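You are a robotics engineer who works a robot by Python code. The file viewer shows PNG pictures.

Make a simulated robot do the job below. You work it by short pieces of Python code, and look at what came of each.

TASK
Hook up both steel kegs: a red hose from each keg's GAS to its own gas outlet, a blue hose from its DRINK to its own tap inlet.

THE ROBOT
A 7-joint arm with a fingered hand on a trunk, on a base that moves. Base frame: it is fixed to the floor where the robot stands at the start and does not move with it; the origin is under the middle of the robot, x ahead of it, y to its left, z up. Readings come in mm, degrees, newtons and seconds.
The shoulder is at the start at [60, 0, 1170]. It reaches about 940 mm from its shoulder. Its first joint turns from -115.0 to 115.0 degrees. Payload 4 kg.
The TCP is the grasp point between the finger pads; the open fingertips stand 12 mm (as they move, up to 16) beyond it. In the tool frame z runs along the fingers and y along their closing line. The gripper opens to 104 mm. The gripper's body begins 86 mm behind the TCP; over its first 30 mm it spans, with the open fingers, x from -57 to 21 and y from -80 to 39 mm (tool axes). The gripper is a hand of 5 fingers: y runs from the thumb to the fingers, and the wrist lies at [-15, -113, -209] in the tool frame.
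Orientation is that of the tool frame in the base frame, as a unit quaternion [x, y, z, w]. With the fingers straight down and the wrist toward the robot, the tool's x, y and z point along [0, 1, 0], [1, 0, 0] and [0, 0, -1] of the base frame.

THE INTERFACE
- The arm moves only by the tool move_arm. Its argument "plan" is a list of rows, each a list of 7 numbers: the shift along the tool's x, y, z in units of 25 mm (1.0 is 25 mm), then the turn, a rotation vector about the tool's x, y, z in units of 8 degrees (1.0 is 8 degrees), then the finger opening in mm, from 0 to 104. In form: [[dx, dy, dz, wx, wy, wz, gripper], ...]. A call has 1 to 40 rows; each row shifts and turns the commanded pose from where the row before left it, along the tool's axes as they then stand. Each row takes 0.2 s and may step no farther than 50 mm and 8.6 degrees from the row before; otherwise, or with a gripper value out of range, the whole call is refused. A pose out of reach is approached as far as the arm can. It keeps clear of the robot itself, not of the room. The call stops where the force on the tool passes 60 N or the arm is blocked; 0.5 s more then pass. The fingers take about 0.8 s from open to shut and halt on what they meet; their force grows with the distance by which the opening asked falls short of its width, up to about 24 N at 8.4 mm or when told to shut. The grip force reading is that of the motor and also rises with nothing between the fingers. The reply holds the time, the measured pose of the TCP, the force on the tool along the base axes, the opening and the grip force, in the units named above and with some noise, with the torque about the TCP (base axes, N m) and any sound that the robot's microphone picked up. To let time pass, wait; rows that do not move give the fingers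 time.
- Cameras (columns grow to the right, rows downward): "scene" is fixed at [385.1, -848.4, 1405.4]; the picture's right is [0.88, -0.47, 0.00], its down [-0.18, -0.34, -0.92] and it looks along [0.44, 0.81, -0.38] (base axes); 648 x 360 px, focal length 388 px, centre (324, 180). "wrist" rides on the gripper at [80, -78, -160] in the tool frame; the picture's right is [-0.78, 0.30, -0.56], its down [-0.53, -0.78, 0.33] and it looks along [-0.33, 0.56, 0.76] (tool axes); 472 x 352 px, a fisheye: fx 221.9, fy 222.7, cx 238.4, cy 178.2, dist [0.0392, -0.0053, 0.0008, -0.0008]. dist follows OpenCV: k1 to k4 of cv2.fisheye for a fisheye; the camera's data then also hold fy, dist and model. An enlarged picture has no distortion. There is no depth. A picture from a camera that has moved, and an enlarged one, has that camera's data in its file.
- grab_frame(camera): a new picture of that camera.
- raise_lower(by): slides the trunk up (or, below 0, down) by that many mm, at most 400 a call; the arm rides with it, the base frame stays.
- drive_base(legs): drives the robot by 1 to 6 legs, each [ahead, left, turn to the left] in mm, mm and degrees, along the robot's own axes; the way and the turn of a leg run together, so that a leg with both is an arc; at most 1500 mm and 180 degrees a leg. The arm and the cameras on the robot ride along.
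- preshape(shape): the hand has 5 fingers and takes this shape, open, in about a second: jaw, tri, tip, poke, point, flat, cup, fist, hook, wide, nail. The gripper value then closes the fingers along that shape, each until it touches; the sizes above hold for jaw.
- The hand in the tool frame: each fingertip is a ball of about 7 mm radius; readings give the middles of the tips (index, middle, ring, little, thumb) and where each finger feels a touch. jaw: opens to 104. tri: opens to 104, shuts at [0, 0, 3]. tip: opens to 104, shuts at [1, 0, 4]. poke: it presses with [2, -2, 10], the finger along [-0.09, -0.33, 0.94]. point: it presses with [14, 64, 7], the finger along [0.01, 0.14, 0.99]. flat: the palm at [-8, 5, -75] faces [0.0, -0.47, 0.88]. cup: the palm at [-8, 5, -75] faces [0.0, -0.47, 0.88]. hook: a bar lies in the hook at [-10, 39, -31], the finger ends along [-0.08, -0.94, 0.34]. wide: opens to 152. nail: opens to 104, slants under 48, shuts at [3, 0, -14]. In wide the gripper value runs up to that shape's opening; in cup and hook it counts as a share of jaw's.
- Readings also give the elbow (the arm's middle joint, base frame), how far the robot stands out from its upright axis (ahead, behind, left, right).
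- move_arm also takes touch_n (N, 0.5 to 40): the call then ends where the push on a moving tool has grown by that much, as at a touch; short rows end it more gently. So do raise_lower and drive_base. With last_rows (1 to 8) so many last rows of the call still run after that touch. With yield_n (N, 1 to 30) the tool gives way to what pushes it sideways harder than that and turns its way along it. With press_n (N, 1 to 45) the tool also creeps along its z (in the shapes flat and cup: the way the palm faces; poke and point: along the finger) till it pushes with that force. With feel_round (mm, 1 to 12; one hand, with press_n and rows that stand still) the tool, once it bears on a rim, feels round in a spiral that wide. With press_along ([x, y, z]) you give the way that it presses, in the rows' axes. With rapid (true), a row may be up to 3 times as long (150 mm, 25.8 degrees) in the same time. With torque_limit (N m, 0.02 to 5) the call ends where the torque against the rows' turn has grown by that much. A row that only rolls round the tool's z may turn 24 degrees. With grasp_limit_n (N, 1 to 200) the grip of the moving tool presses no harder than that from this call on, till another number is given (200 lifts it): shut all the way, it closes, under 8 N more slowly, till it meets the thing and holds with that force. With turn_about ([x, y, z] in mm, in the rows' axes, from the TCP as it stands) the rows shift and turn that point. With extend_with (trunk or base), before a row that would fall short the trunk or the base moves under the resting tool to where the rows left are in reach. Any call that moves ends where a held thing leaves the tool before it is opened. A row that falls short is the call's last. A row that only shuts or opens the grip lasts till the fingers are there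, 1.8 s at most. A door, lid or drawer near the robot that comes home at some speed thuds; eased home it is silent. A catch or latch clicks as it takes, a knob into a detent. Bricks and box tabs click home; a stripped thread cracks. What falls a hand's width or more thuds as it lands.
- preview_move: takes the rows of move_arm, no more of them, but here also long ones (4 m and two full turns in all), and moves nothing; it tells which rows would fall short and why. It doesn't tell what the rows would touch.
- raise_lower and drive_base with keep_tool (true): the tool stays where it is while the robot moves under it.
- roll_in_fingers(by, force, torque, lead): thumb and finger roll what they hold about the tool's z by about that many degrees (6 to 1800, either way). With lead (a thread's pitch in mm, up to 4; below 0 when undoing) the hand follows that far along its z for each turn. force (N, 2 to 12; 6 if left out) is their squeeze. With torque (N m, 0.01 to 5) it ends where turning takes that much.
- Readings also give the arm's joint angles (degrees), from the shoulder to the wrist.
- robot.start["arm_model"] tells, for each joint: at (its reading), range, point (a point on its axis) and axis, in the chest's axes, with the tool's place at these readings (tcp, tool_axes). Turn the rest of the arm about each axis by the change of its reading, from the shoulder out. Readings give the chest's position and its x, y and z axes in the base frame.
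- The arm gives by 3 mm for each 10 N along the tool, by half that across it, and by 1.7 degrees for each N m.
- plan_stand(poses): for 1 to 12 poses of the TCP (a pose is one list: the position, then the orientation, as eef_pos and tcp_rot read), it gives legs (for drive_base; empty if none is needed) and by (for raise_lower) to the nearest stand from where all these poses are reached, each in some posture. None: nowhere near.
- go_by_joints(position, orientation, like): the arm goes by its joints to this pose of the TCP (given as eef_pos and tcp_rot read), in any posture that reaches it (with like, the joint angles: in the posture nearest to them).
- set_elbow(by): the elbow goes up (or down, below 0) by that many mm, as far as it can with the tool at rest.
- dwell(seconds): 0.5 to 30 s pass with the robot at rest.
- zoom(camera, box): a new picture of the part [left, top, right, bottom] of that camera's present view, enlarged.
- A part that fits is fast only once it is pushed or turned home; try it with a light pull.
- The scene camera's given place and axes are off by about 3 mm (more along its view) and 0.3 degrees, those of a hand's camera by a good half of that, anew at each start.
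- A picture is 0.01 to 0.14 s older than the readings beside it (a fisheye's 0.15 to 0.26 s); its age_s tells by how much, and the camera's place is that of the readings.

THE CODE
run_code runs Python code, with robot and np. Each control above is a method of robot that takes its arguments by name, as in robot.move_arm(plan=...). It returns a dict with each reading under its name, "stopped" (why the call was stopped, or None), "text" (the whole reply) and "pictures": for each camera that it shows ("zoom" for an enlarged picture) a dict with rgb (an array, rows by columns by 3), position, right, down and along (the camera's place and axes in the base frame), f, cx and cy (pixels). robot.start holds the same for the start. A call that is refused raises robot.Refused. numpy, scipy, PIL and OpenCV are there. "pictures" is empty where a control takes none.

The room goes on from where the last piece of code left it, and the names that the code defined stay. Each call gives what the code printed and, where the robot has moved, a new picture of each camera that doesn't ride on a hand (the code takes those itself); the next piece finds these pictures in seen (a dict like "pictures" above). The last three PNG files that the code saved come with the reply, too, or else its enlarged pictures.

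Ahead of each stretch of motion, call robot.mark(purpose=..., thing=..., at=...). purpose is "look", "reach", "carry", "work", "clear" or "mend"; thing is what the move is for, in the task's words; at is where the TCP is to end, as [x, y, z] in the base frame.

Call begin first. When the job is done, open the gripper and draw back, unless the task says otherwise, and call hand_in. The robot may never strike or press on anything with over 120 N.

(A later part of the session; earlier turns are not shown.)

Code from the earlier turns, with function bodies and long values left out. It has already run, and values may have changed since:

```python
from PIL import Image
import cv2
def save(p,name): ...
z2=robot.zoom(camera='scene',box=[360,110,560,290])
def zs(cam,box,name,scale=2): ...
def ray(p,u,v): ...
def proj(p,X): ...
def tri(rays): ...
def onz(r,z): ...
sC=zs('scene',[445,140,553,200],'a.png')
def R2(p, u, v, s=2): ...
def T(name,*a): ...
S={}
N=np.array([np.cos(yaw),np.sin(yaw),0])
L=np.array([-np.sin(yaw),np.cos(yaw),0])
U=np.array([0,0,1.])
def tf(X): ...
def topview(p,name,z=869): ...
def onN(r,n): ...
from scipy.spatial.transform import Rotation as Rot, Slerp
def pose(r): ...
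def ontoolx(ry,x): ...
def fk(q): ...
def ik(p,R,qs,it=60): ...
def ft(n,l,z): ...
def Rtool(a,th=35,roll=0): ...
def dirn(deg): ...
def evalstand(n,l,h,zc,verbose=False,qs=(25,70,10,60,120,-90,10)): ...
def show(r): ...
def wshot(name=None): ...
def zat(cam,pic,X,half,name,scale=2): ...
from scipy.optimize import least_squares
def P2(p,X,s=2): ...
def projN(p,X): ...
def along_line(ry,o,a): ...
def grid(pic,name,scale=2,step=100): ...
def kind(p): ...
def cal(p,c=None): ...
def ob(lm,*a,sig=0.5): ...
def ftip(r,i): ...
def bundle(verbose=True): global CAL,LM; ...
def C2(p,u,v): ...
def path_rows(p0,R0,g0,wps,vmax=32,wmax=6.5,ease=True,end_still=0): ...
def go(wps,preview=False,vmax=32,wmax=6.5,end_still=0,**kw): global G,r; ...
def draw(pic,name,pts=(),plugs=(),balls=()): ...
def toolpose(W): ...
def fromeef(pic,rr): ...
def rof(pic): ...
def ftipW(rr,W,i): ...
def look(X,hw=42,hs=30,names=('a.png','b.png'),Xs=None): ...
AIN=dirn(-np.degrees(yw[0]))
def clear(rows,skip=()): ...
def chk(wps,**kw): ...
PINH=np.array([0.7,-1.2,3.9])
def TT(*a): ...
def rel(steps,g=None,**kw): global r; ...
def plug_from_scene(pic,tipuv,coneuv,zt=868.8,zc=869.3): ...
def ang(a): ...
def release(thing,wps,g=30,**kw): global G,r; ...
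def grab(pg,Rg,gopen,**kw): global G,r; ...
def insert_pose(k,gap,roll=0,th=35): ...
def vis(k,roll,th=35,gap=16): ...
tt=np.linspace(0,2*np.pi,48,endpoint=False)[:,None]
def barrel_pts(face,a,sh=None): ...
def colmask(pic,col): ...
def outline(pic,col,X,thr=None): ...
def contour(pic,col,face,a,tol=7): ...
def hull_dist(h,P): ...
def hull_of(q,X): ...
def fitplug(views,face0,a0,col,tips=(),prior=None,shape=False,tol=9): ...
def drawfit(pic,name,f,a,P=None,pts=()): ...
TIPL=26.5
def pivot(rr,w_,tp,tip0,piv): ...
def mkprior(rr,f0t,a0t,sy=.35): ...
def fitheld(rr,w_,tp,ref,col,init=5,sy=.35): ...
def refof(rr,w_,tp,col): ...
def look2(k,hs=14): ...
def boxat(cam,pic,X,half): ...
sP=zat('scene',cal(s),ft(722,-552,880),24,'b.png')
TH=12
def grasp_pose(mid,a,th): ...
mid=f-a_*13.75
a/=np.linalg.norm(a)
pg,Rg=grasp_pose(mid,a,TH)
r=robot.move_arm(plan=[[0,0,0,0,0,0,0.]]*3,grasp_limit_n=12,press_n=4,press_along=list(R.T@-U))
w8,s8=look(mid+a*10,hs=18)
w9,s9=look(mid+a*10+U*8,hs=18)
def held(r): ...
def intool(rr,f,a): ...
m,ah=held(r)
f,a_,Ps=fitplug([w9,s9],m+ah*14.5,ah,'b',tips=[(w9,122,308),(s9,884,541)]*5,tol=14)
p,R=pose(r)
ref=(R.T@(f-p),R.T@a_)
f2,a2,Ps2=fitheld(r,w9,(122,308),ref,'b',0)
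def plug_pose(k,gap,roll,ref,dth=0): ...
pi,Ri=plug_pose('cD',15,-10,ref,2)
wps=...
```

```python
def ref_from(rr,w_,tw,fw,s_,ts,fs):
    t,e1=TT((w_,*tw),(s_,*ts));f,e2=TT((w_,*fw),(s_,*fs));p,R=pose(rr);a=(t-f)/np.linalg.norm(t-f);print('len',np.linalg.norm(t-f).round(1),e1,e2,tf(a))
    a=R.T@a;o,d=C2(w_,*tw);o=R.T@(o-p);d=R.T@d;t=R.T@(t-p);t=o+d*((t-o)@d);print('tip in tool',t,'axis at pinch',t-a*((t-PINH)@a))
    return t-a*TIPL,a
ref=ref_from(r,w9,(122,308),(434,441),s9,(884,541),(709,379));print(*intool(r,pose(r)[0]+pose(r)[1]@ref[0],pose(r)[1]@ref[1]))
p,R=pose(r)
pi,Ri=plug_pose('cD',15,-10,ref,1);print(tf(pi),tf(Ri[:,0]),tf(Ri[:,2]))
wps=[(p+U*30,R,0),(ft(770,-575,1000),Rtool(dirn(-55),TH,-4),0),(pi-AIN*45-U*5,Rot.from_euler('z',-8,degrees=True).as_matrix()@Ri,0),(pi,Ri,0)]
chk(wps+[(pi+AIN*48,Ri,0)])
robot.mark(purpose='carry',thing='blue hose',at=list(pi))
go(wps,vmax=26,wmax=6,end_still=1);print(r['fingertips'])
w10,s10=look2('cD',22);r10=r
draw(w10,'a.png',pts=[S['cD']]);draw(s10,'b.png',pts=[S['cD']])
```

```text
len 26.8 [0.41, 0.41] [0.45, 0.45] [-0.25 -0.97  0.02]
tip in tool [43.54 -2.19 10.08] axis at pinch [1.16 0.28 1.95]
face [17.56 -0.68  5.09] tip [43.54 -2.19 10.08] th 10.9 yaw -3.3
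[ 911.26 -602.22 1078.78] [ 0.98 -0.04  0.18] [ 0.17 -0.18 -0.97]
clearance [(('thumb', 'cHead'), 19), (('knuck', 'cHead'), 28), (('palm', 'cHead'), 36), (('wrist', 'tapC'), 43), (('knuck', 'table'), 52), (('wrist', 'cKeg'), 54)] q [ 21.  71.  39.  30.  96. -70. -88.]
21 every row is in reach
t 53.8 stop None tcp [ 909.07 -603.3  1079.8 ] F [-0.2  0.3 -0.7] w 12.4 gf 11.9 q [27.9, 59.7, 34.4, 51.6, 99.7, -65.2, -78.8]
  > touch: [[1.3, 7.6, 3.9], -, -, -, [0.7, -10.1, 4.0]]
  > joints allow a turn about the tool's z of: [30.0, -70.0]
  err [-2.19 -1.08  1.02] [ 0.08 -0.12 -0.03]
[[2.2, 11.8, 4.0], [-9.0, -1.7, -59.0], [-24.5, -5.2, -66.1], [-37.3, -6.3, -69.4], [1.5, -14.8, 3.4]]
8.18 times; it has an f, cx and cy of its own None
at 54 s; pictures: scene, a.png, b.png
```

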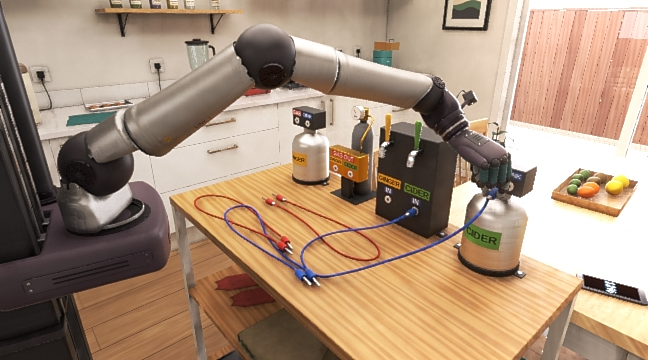

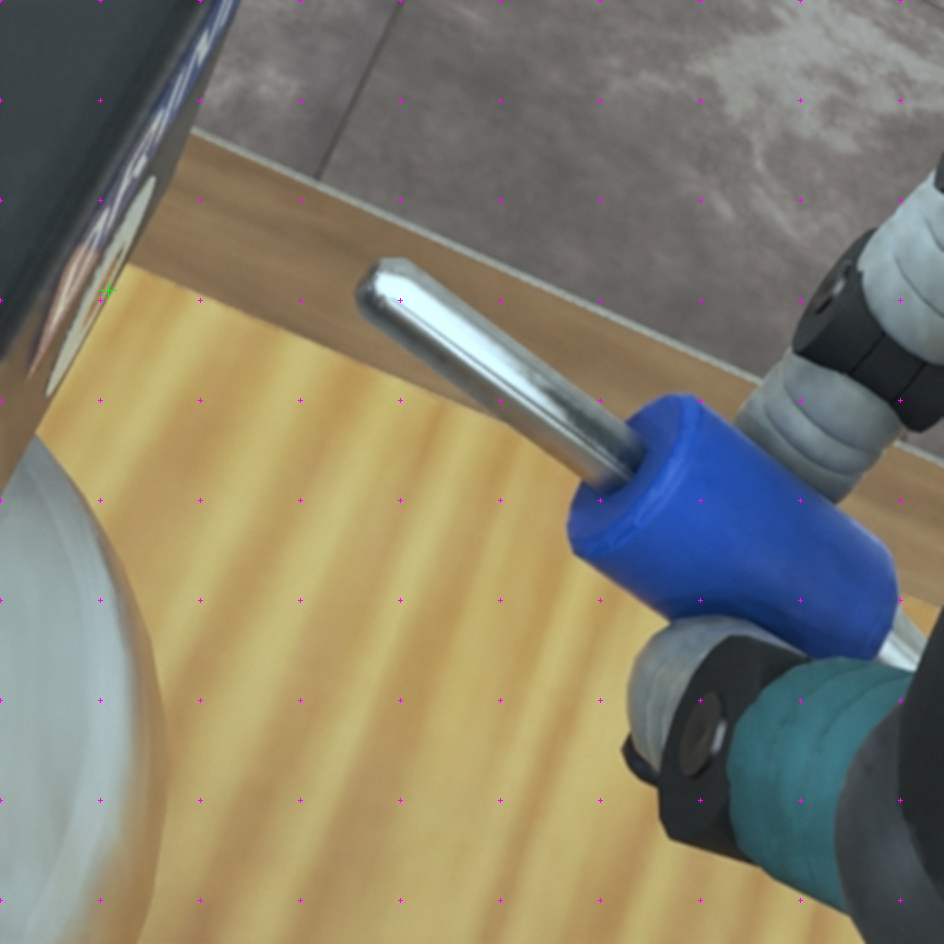

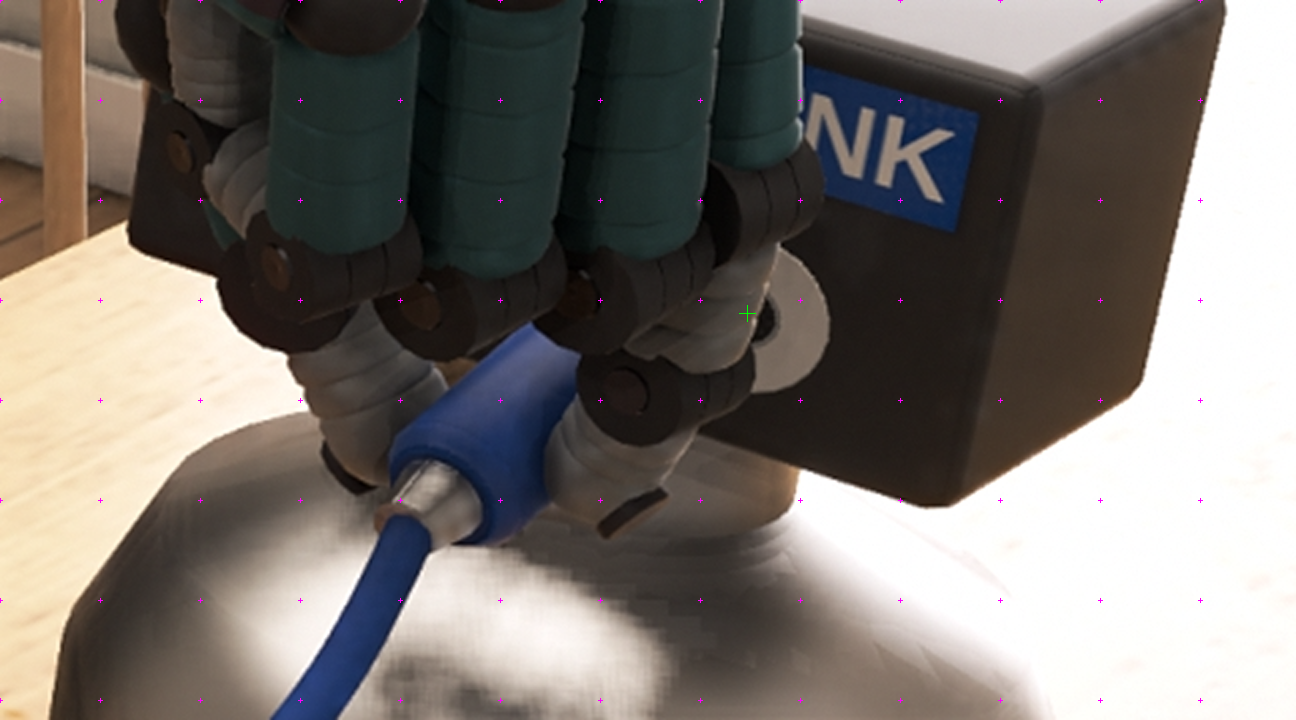

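```python
w10,s10=look2('cD',22)
draw(w10,'a.png',pts=[S['cD']]);draw(s10,'b.png',pts=[S['cD']])
sT2=zs('scene',[210,190,400,297],'c.png')
```

```text
8.18 times; it has an f, cx and cy of its own None
at 58 s; pictures: a.png, b.png, c.png
```

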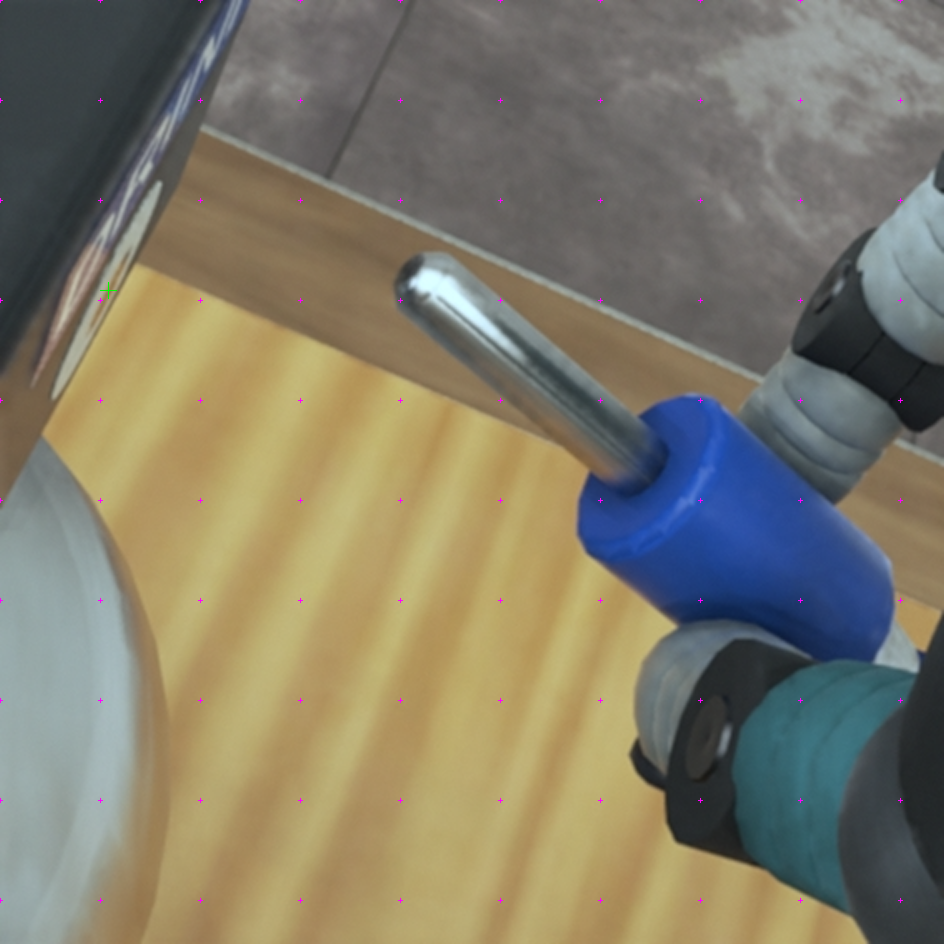

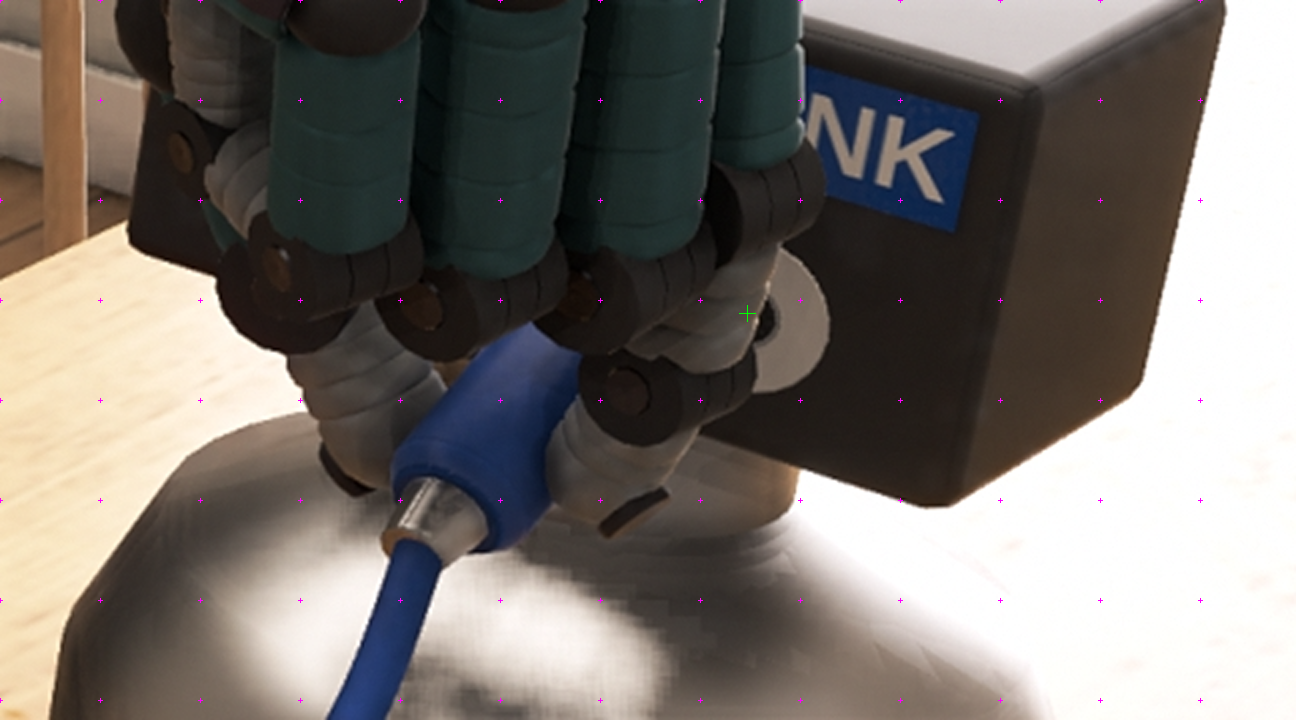

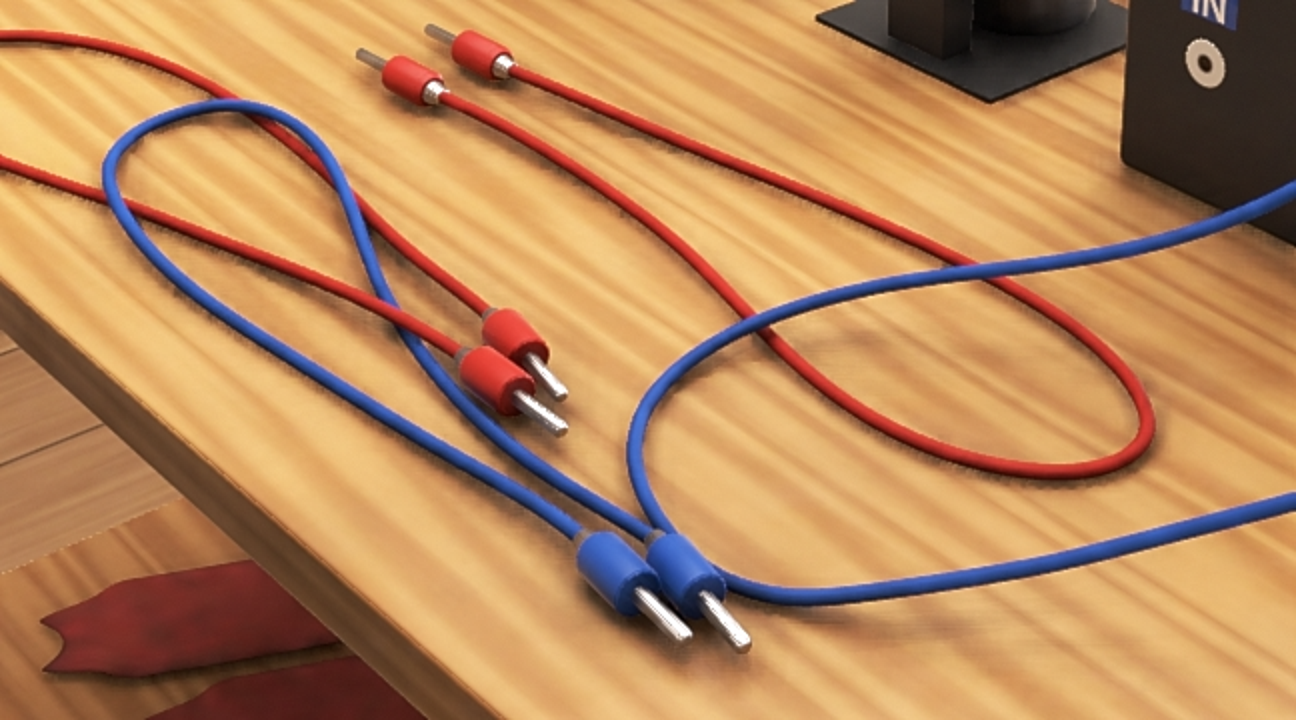

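```python
def solve_plug(pts,f0,a0,extra=None):
    """pts: (pic,u,v,distance ahead of the barrel face,sigma px)"""
    e1=np.cross(U,a0);e1/=np.linalg.norm(e1);e2=np.cross(a0,e1)
    def un(x): a=a0+e1*x[3]+e2*x[4];return f0+x[:3],a/np.linalg.norm(a)
    def res(x):
        f,a=un(x);e=[(P2(cal(p_),f+a*d)-[u,v])/sg for p_,u,v,d,sg in pts]
        if extra is not None:e.append(extra(f,a))
        return np.concatenate(e)
    so=least_squares(res,np.zeros(5));f,a=un(so.x);print('resid',so.fun.round(1));return f,a
def shifted(pic,dv): q=dict(pic);q['position']=pic['position']+dv;return q
def sock_fix(w_,uvw,s_,uvs):
    (o1,d1),(o2,d2)=C2(w_,*uvw),C2(s_,*uvs);t=np.linalg.lstsq(np.c_[d1,-d2],o2-o1,rcond=None)[0];A=o1+d1*t[0];B=o2+d2*t[1];return shifted(w_,B-A),B,B-A
w10c,SK,dv=sock_fix(w10,(106.5,290.5),s10,(747,315));print(tf(SK),tf(dv),tf(S['cD']))
p,R=pose(r);a0=np.cos(.55)*AIN+np.sin(.55)*U
f,a_=solve_plug([(w10c,435,291,26.5,2),(w10c,633,462,0,3),(s10,413,543,-37.3,3),(s10,441,511,-27.5,6)],p+R@PINH+a0*16,a0)
def rep(f,a_,SK):
    LL=np.cross(U,AIN);d=f+a_*TIPL-SK;print('ball centre from socket (fwd,left,up)',np.array([d@AIN,d@LL,d[2]]),'pitch %.1f yaw %.1f'%(np.degrees(np.arcsin(a_[2])),np.degrees(np.arctan2(a_@LL,a_@AIN))));return np.array([d@AIN,d@LL,d[2]])
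rep(f,a_,SK);print(*intool(r,f-dv,a_))
drawfit(w10c,'a.png',f,a_);drawfit(s10,'b.png',f,a_,pts=[f-a_*37.3])
f2,a2,Ps=fitplug([w10c,s10],f,a_,'b',tips=[(w10c,435,291)]*10,tol=6);rep(f2,a2,SK)
print(pivot(r,w10,(435,291),ref[0]+ref[1]*TIPL,PINH))
```

```text
[ 974.03 -603.69 1076.87] [-0.04  0.05 -0.04] [ 973.93 -603.65 1077.15]
resid [-0.6 -0.9  1.2  2.2 -0.1  1.4  2.2 -2.8]
ball centre from socket (fwd,left,up) [-24.22   1.06  21.06] pitch 27.5 yaw 0.4
face [18.01 -1.21 -2.98] tip [ 43.33  -0.63 -10.79] th -17.1 yaw 1.2
ball centre from socket (fwd,left,up) [-24.55  -0.27  19.11] pitch 24.8 yaw -0.4
(np.float64(2.200682807984762), np.float64(26.999999999999872), array([ 41.68,  -2.19, -10.05]))
at 58 s; pictures: a.png, b.png
```

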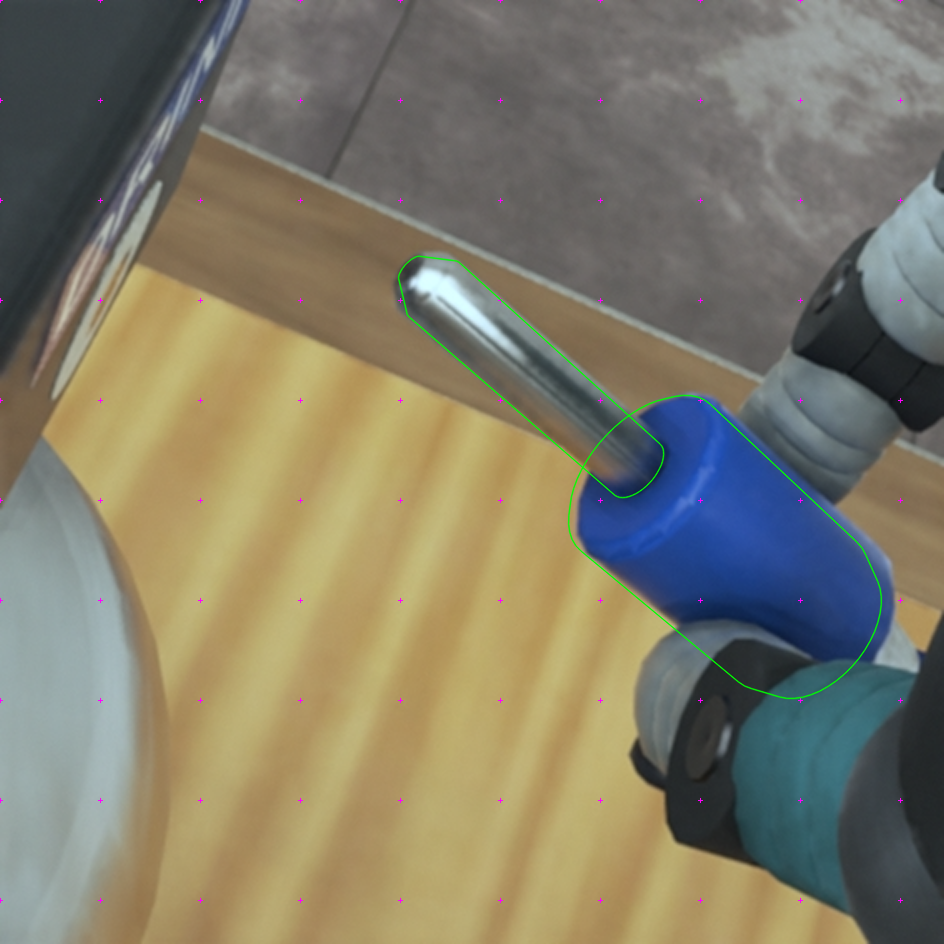

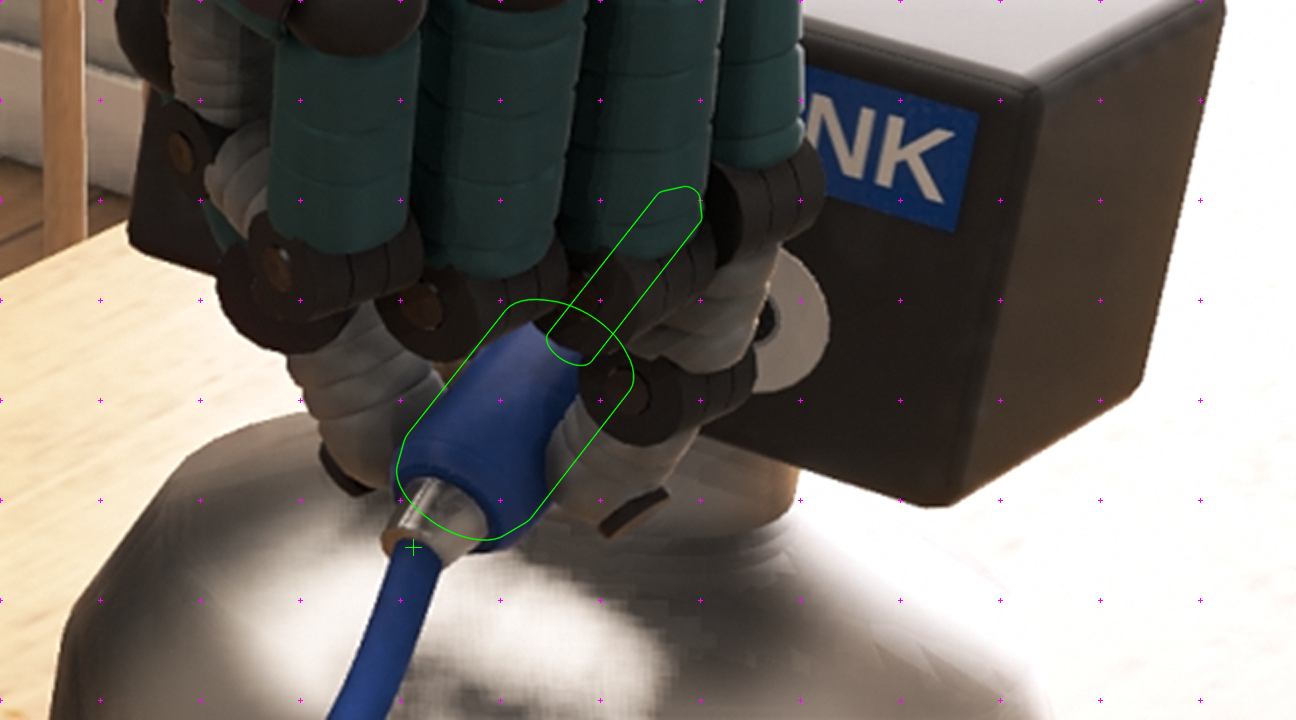

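```python
f,a_=solve_plug([(w10c,435,291,26.5,2),(w10c,642,471,0,3),(s10,413,543,-35.5,5),(s10,443,510,-27.5,4),(w10c,806,621,-24,5)],f,a_);rep(f,a_,SK)
drawfit(w10c,'a.png',f2,a2,Ps[0]);drawfit(s10,'b.png',f2,a2,Ps[1],pts=[f2-a2*35.5,f2-a2*27.5])
for pic,tp,fc,cn in ((sP,(838,574),(719,444),(563,277)),):
    print([np.linalg.norm(onz(C2(pic,*tp),869)-onz(C2(pic,*x),869)).round(1) for x in (fc,cn)])
```

```text
resid [-0.  -0.2 -0.1  0.6 -0.9  0.8  0.8 -0.6  0.2 -0.5]
ball centre from socket (fwd,left,up) [-24.72  -2.08  16.68] pitch 23.7 yaw -3.0
[np.float64(26.7), np.float64(63.6)]
at 58 s; pictures: a.png, b.png
```

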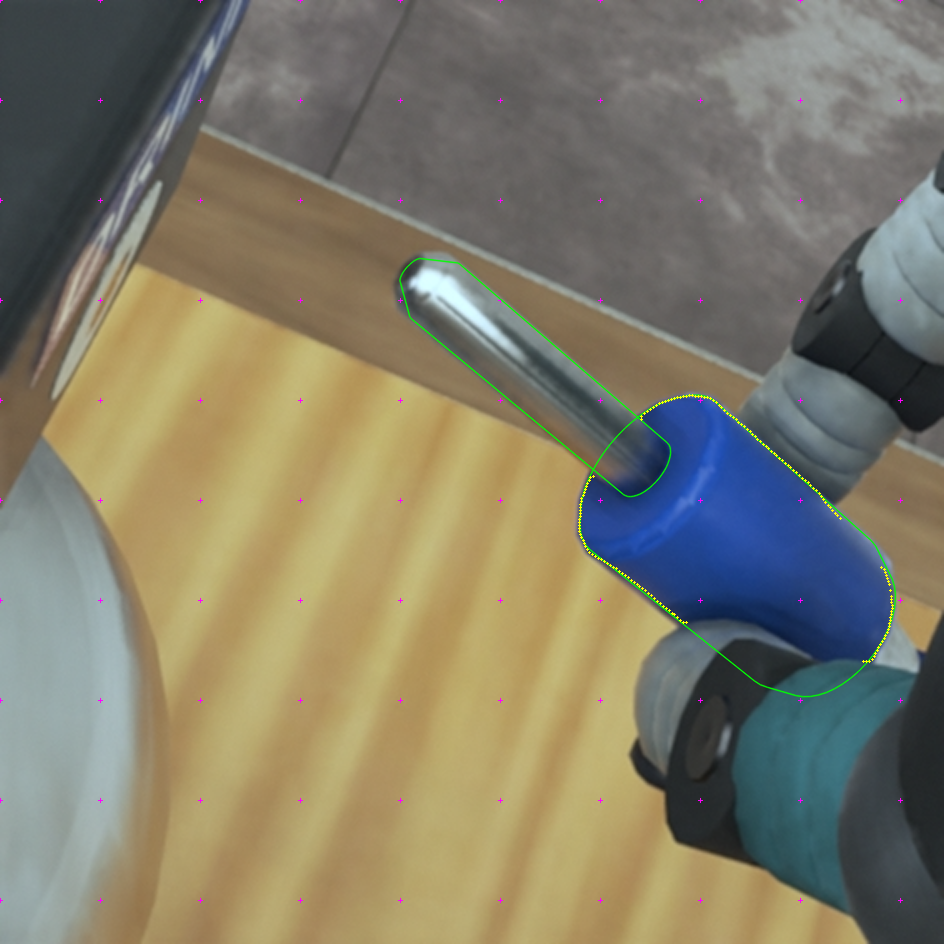

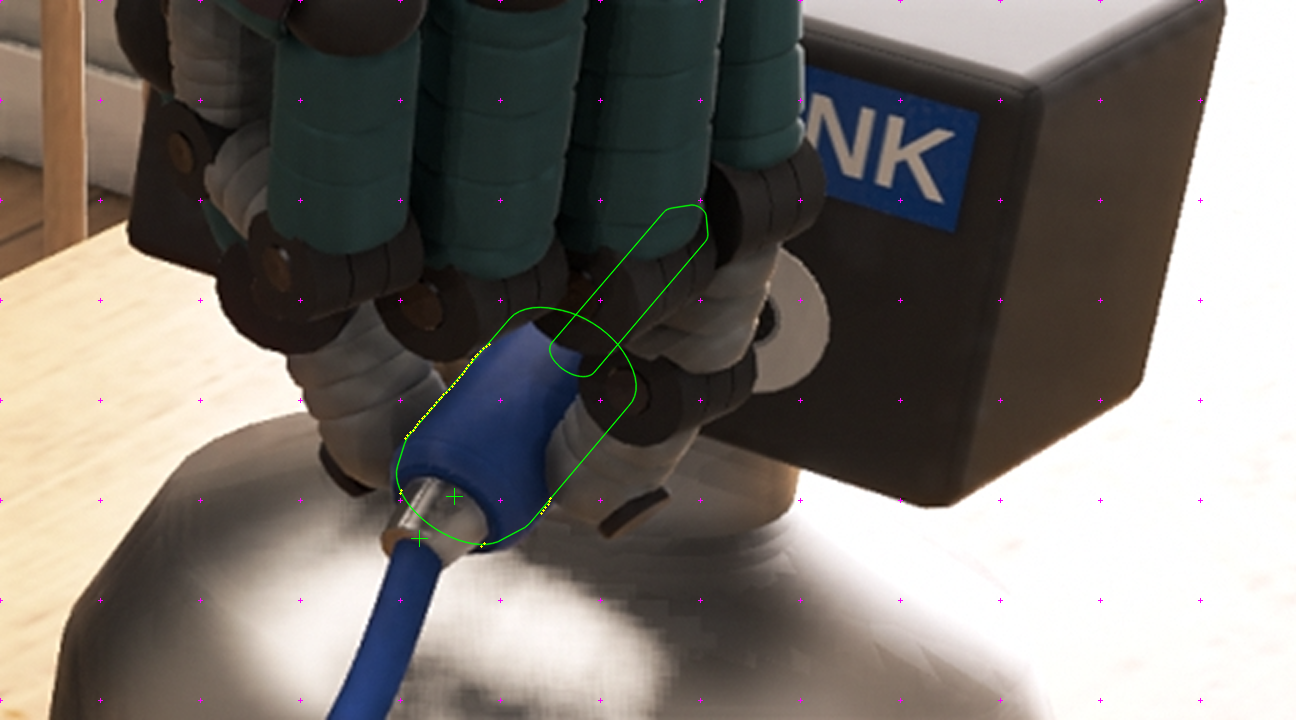

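```python
robot.mark(purpose='work',thing='blue hose',at=list(pi+AIN*46))
rel([(4,0,-7),(5,0,-7),(5,0,-5),(4,0,-2.2),(4,0,0),(4,0,0)],touch_n=2.5)
w11,s11=look2('cD',22)
draw(w11,'a.png',pts=[S['cD']]);draw(s11,'b.png',pts=[S['cD']])
```

```text
t 60.0 stop None tcp [ 935.16 -602.65 1058.  ] F [-2.9  0.3 -1.4] w 12.4 gf 11.7 q [24.4, 65.6, 34.1, 43.1, 99.2, -65.8, -80.8]
  > touch: [[2.4, 8.0, 4.0], -, -, -, [-0.7, -10.2, 2.6]]
  > joints allow a turn about the tool's z of: [20.0, -70.0]
8.18 times; it has an f, cx and cy of its own None
at 60 s; pictures: scene, a.png, b.png
```

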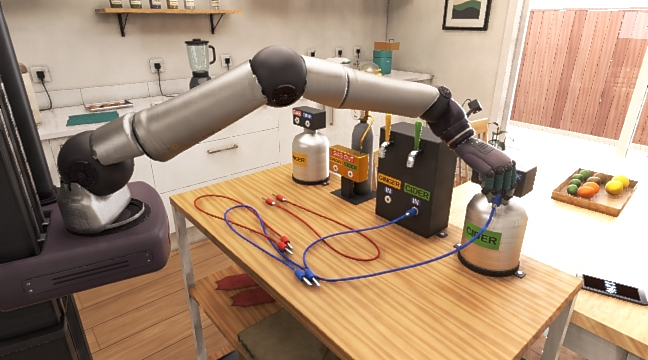

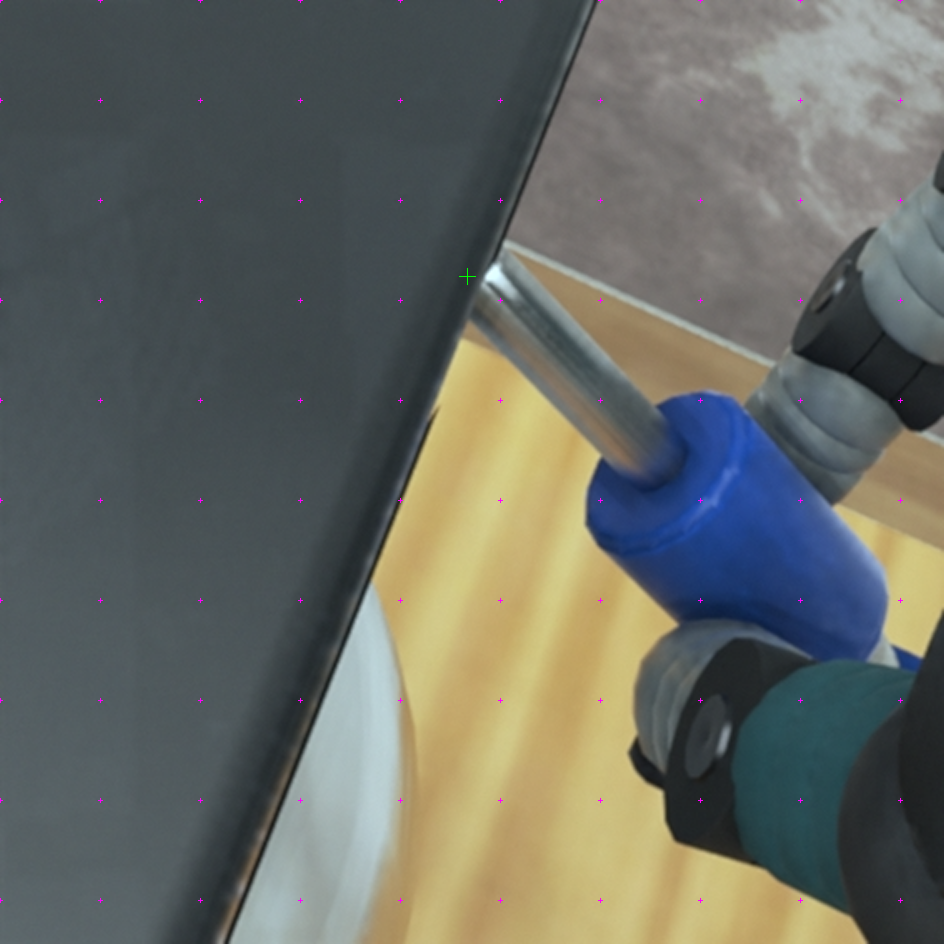

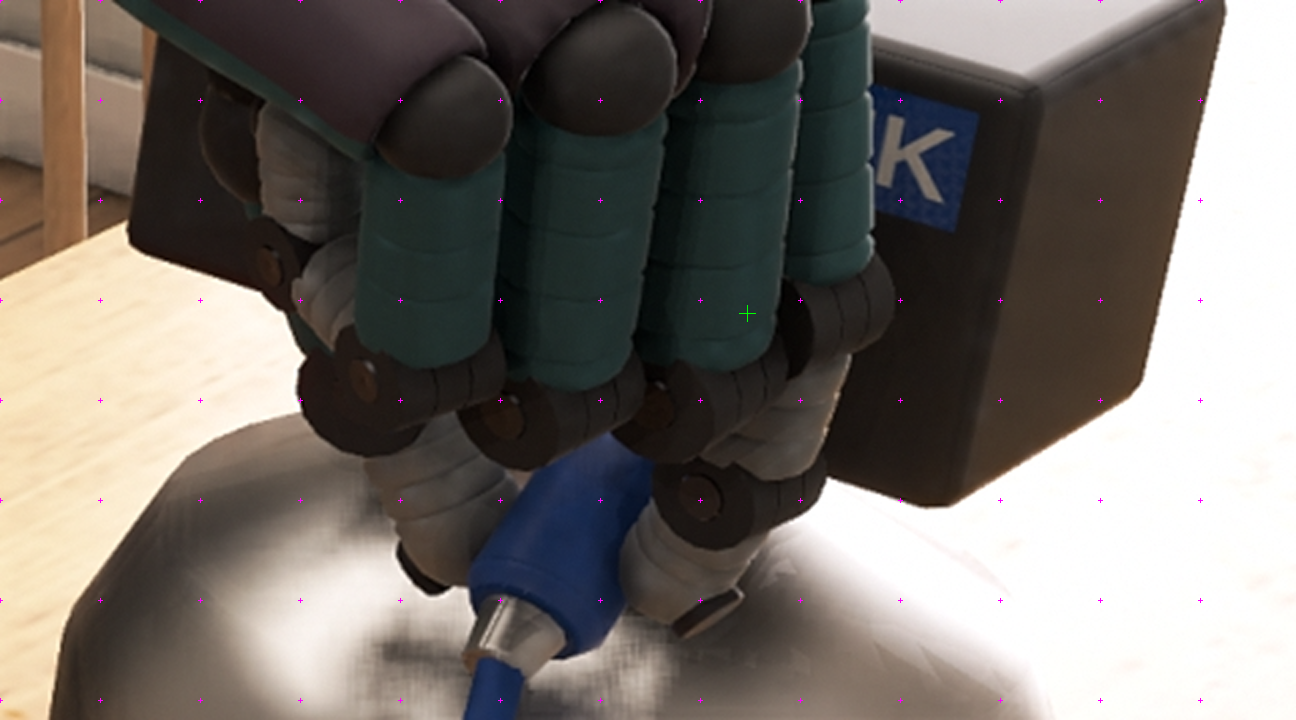

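```python
w11,s11=look2('cD',22)
p,R=pose(r);p10,R10=pose(r10)
Q=Rot.from_rotvec(R[:,1]*np.radians(6));piv=p+R@PINH
fi=piv+Q.apply(f2+(p-p10)-piv);ai=Q.apply(a2)
f3,a3,Ps=fitplug([w11,s11],fi,ai,'b',tol=12);f3,a3,Ps=fitplug([w11,s11],f3,a3,'b',tol=6);rep(f3,a3,SK);print(*intool(r,f3,a3))
drawfit(w11,'a.png',f3,a3,Ps[0],pts=[SK]);drawfit(s11,'b.png',f3,a3,Ps[1],pts=[f3-a3*35.5,SK])
```

```text
8.18 times; it has an f, cx and cy of its own None
ball centre from socket (fwd,left,up) [-5.35 -5.16  5.62] pitch 40.8 yaw -8.8
face [14.84  3.03 -4.11] tip [ 37.55   7.84 -16.88] th -29.4 yaw 10.5
at 63 s; pictures: a.png, b.png
```

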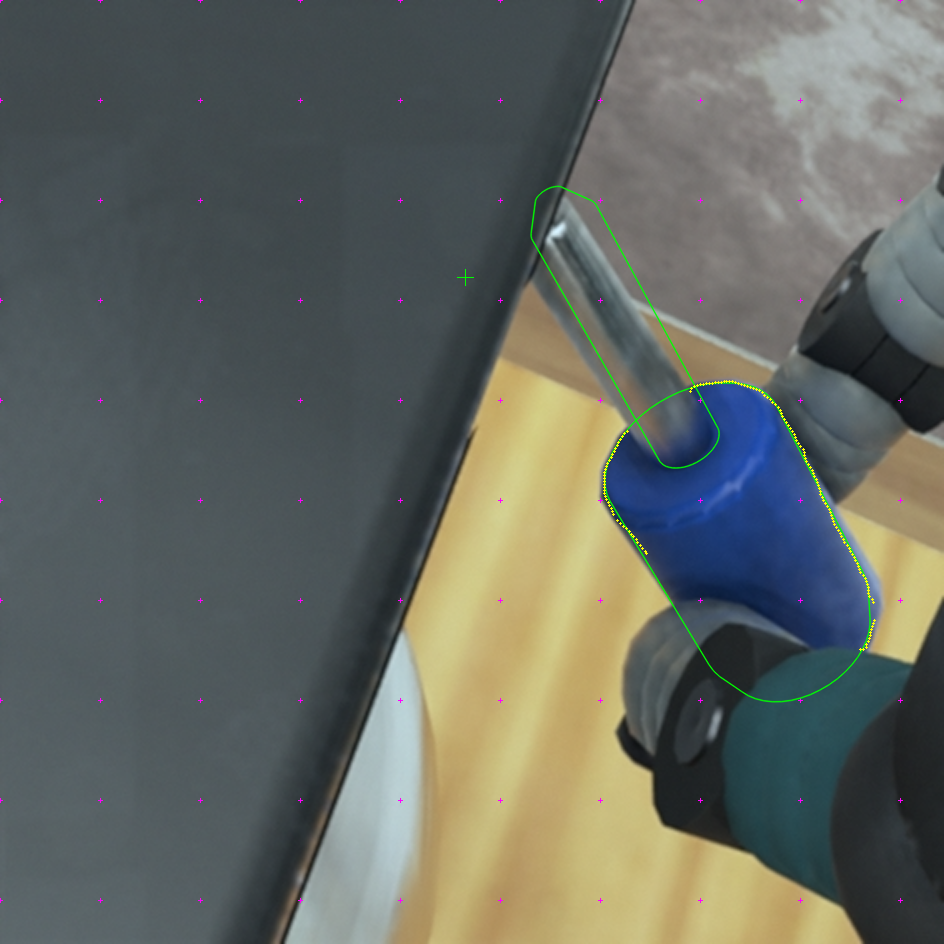

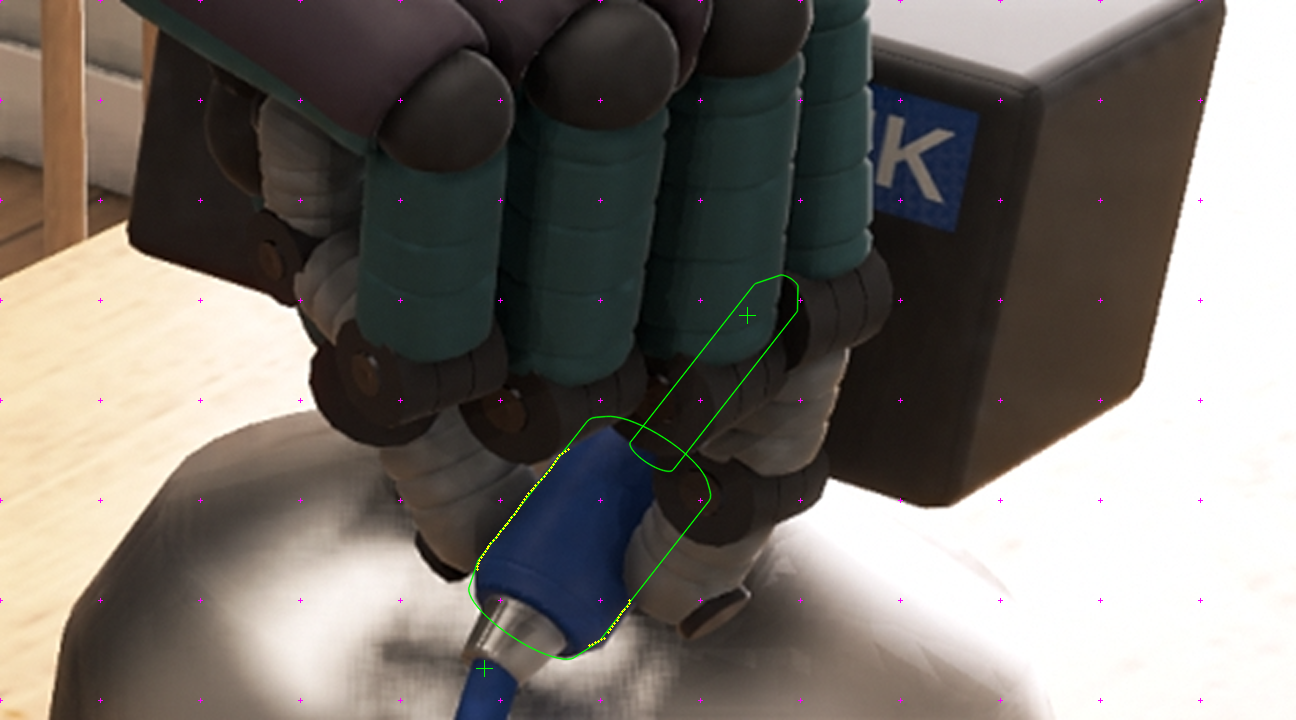

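```python
for nm,uv in [('bl',(313,503)),('b mid',(535,580)),('br',(893,694)),('tl',(356,222)),('tr',(968,390))]:
    ry=C2(sC,*uv);o,d=ry;X=o+d*((SK-o)@AIN)/(d@AIN);print(nm,tf(X))
zb=1055.5
print('back corner',tf(onz(C2(sC,1050,610),zb)),tf(onz(C2(sC,912,692),zb)))
sK=zs('scene',[440,170,560,285],'a.png');
def ring(pic,im,cn,cl,z,rad,col=(0,255,0)):
    X=ft(cn,cl,z)+rad*(np.cos(tt)*N+np.sin(tt)*L);cv2.polylines(im,[(((projN(cal(pic),X)+.5)*2-.5)*8).astype(np.int32)],True,col,1,cv2.LINE_AA,3)
im=cv2.resize(z2['pictures']['zoom']['rgb'],None,fx=2,fy=2,interpolation=cv2.INTER_CUBIC)
for z,rad in ((865,70),(1000,65),(1020,55),(1037,21),(1055,21)): ring(z2['pictures']['zoom'],im,1002,-575,z,rad)
Image.fromarray(im[100:720,550:1050]).resize((1000,1240)).save('a.png')
w11,s11=look2('cD',22);draw(w11,'b.png',pts=[SK]);draw(s11,'c.png',pts=[SK])
```

```text
bl [ 975.06 -519.98 1059.61]
b mid [ 974.51 -564.61 1058.8 ]
br [ 973.7  -629.99 1059.41]
tl [ 975.07 -519.49 1115.99]
tr [ 973.69 -631.36 1116.47]
back corner [1040.57 -629.44 1055.5 ] [ 986.01 -628.59 1055.5 ]
8.18 times; it has an f, cx and cy of its own None
at 67 s; pictures: a.png, b.png, c.png
```

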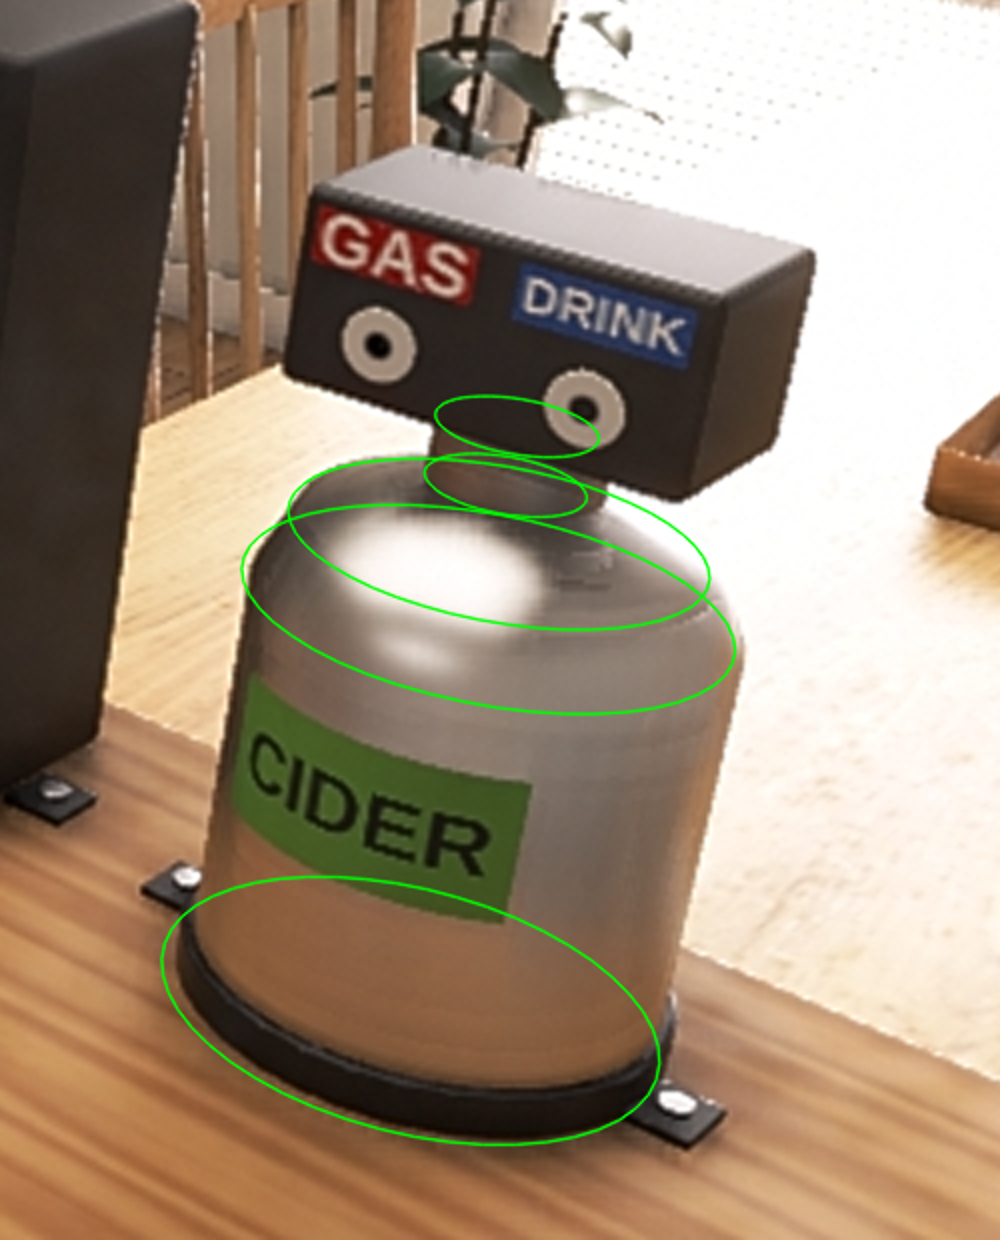

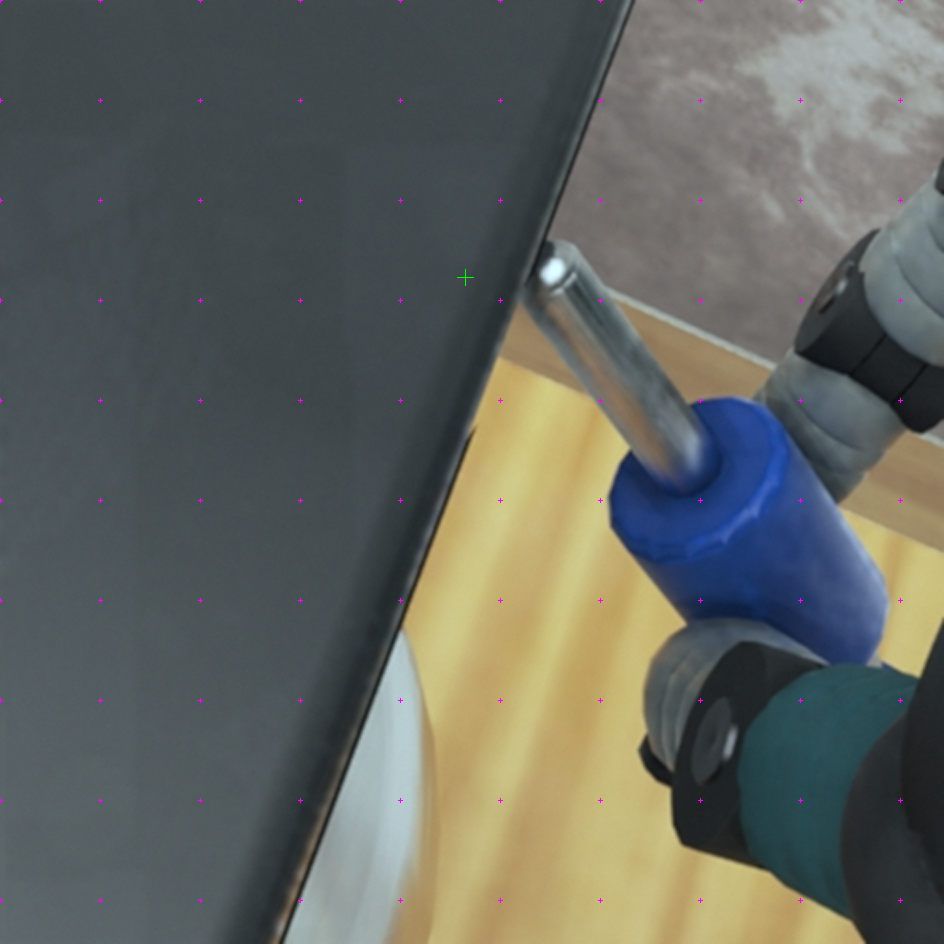

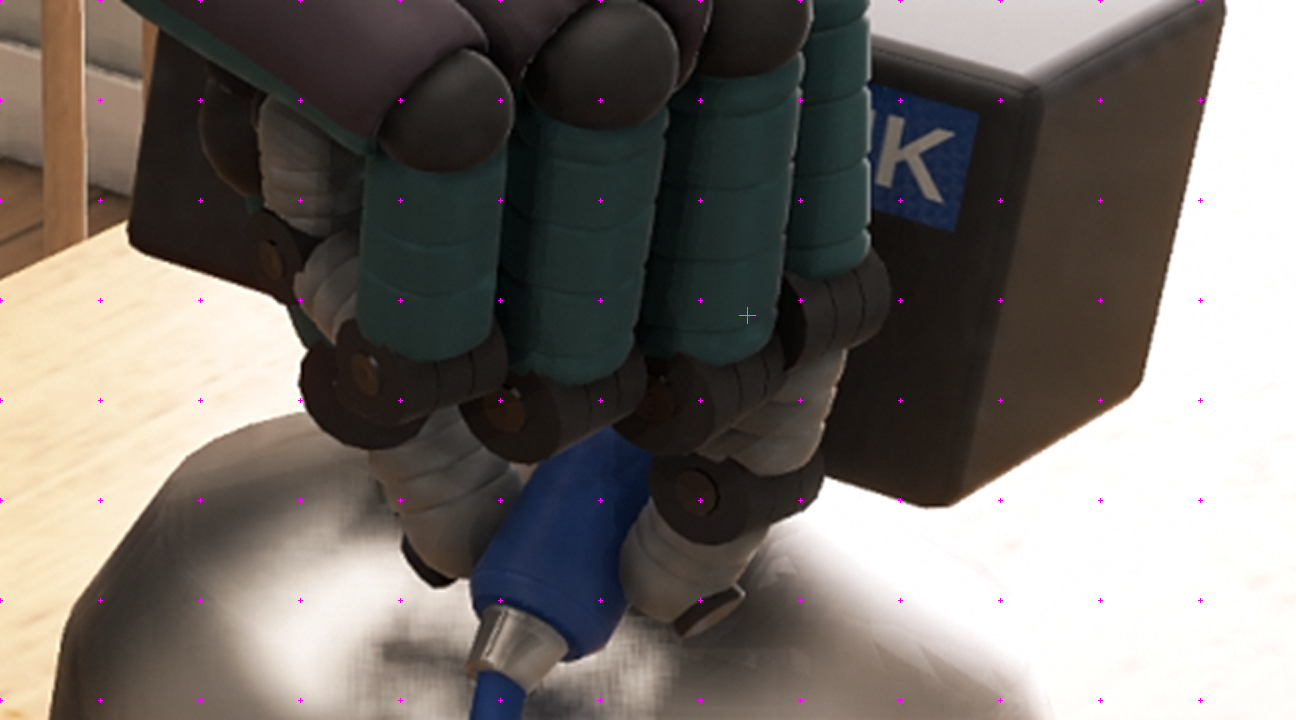

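```python
w11,s11=look2('cD',22)
p,R=pose(r)
f3,a3=solve_plug([(w11,558,277,26.5,2),(w11,688,466,0,3),(s11,500,676,-35.5,6)],f3,a3)
f3,a3,Ps=fitplug([w11,s11],f3,a3,'b',tips=[(w11,558,277)]*10,tol=8);rep(f3,a3,SK);print(*intool(r,f3,a3))
drawfit(w11,'a.png',f3,a3,Ps[0],pts=[SK]);drawfit(s11,'b.png',f3,a3,Ps[1],pts=[f3-a3*35.5,SK])
tipT=R.T@(f3+a3*TIPL-p);pv=PINH
tip_later=pv+Rot.from_euler('y',2.5,degrees=True).apply(tipT-pv)
Rh=R@Rot.from_euler('y',-6,degrees=True).as_matrix()
LL=np.cross(U,AIN)
def tipto(fw,lf,z,Rh,tp): X=SK+AIN*fw+LL*lf;X[2]=z;return X-Rh@tp
wps=[(tipto(-9,-10,1068,Rh,tip_later),Rh,0),(tipto(-7,-17,1052.5,Rh,tip_later),Rh,0),(tipto(3,-17,1053,Rh,tip_later),Rh,0)]
print([tf(w[0]+Rh@pv) for w in wps]);chk(wps)
```

```text
8.18 times; it has an f, cx and cy of its own None
resid [-0.  -0.1  0.1  0.3  0.3 -0. ]
ball centre from socket (fwd,left,up) [-6.37  0.85  6.24] pitch 40.7 yaw 2.3
face [13.66  1.1  -5.33] tip [ 36.49   2.09 -18.75] th -30.4 yaw 2.1
[array([ 932.16, -612.56, 1040.95]), array([ 934.07, -619.59, 1025.45]), array([ 944.07, -619.71, 1025.95])]
clearance [(('palm', 'cHead'), 15), (('thumb', 'cHead'), 17), (('knuck', 'cKeg'), 25), (('cuff', 'cHead'), 32), (('wrist', 'tapC'), 38), (('knuck', 'cHead'), 39)] q [ 20.  76.  35.  25.  99. -71. -92.]
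4 every row is in reach
at 68 s; pictures: scene, a.png, b.png
```

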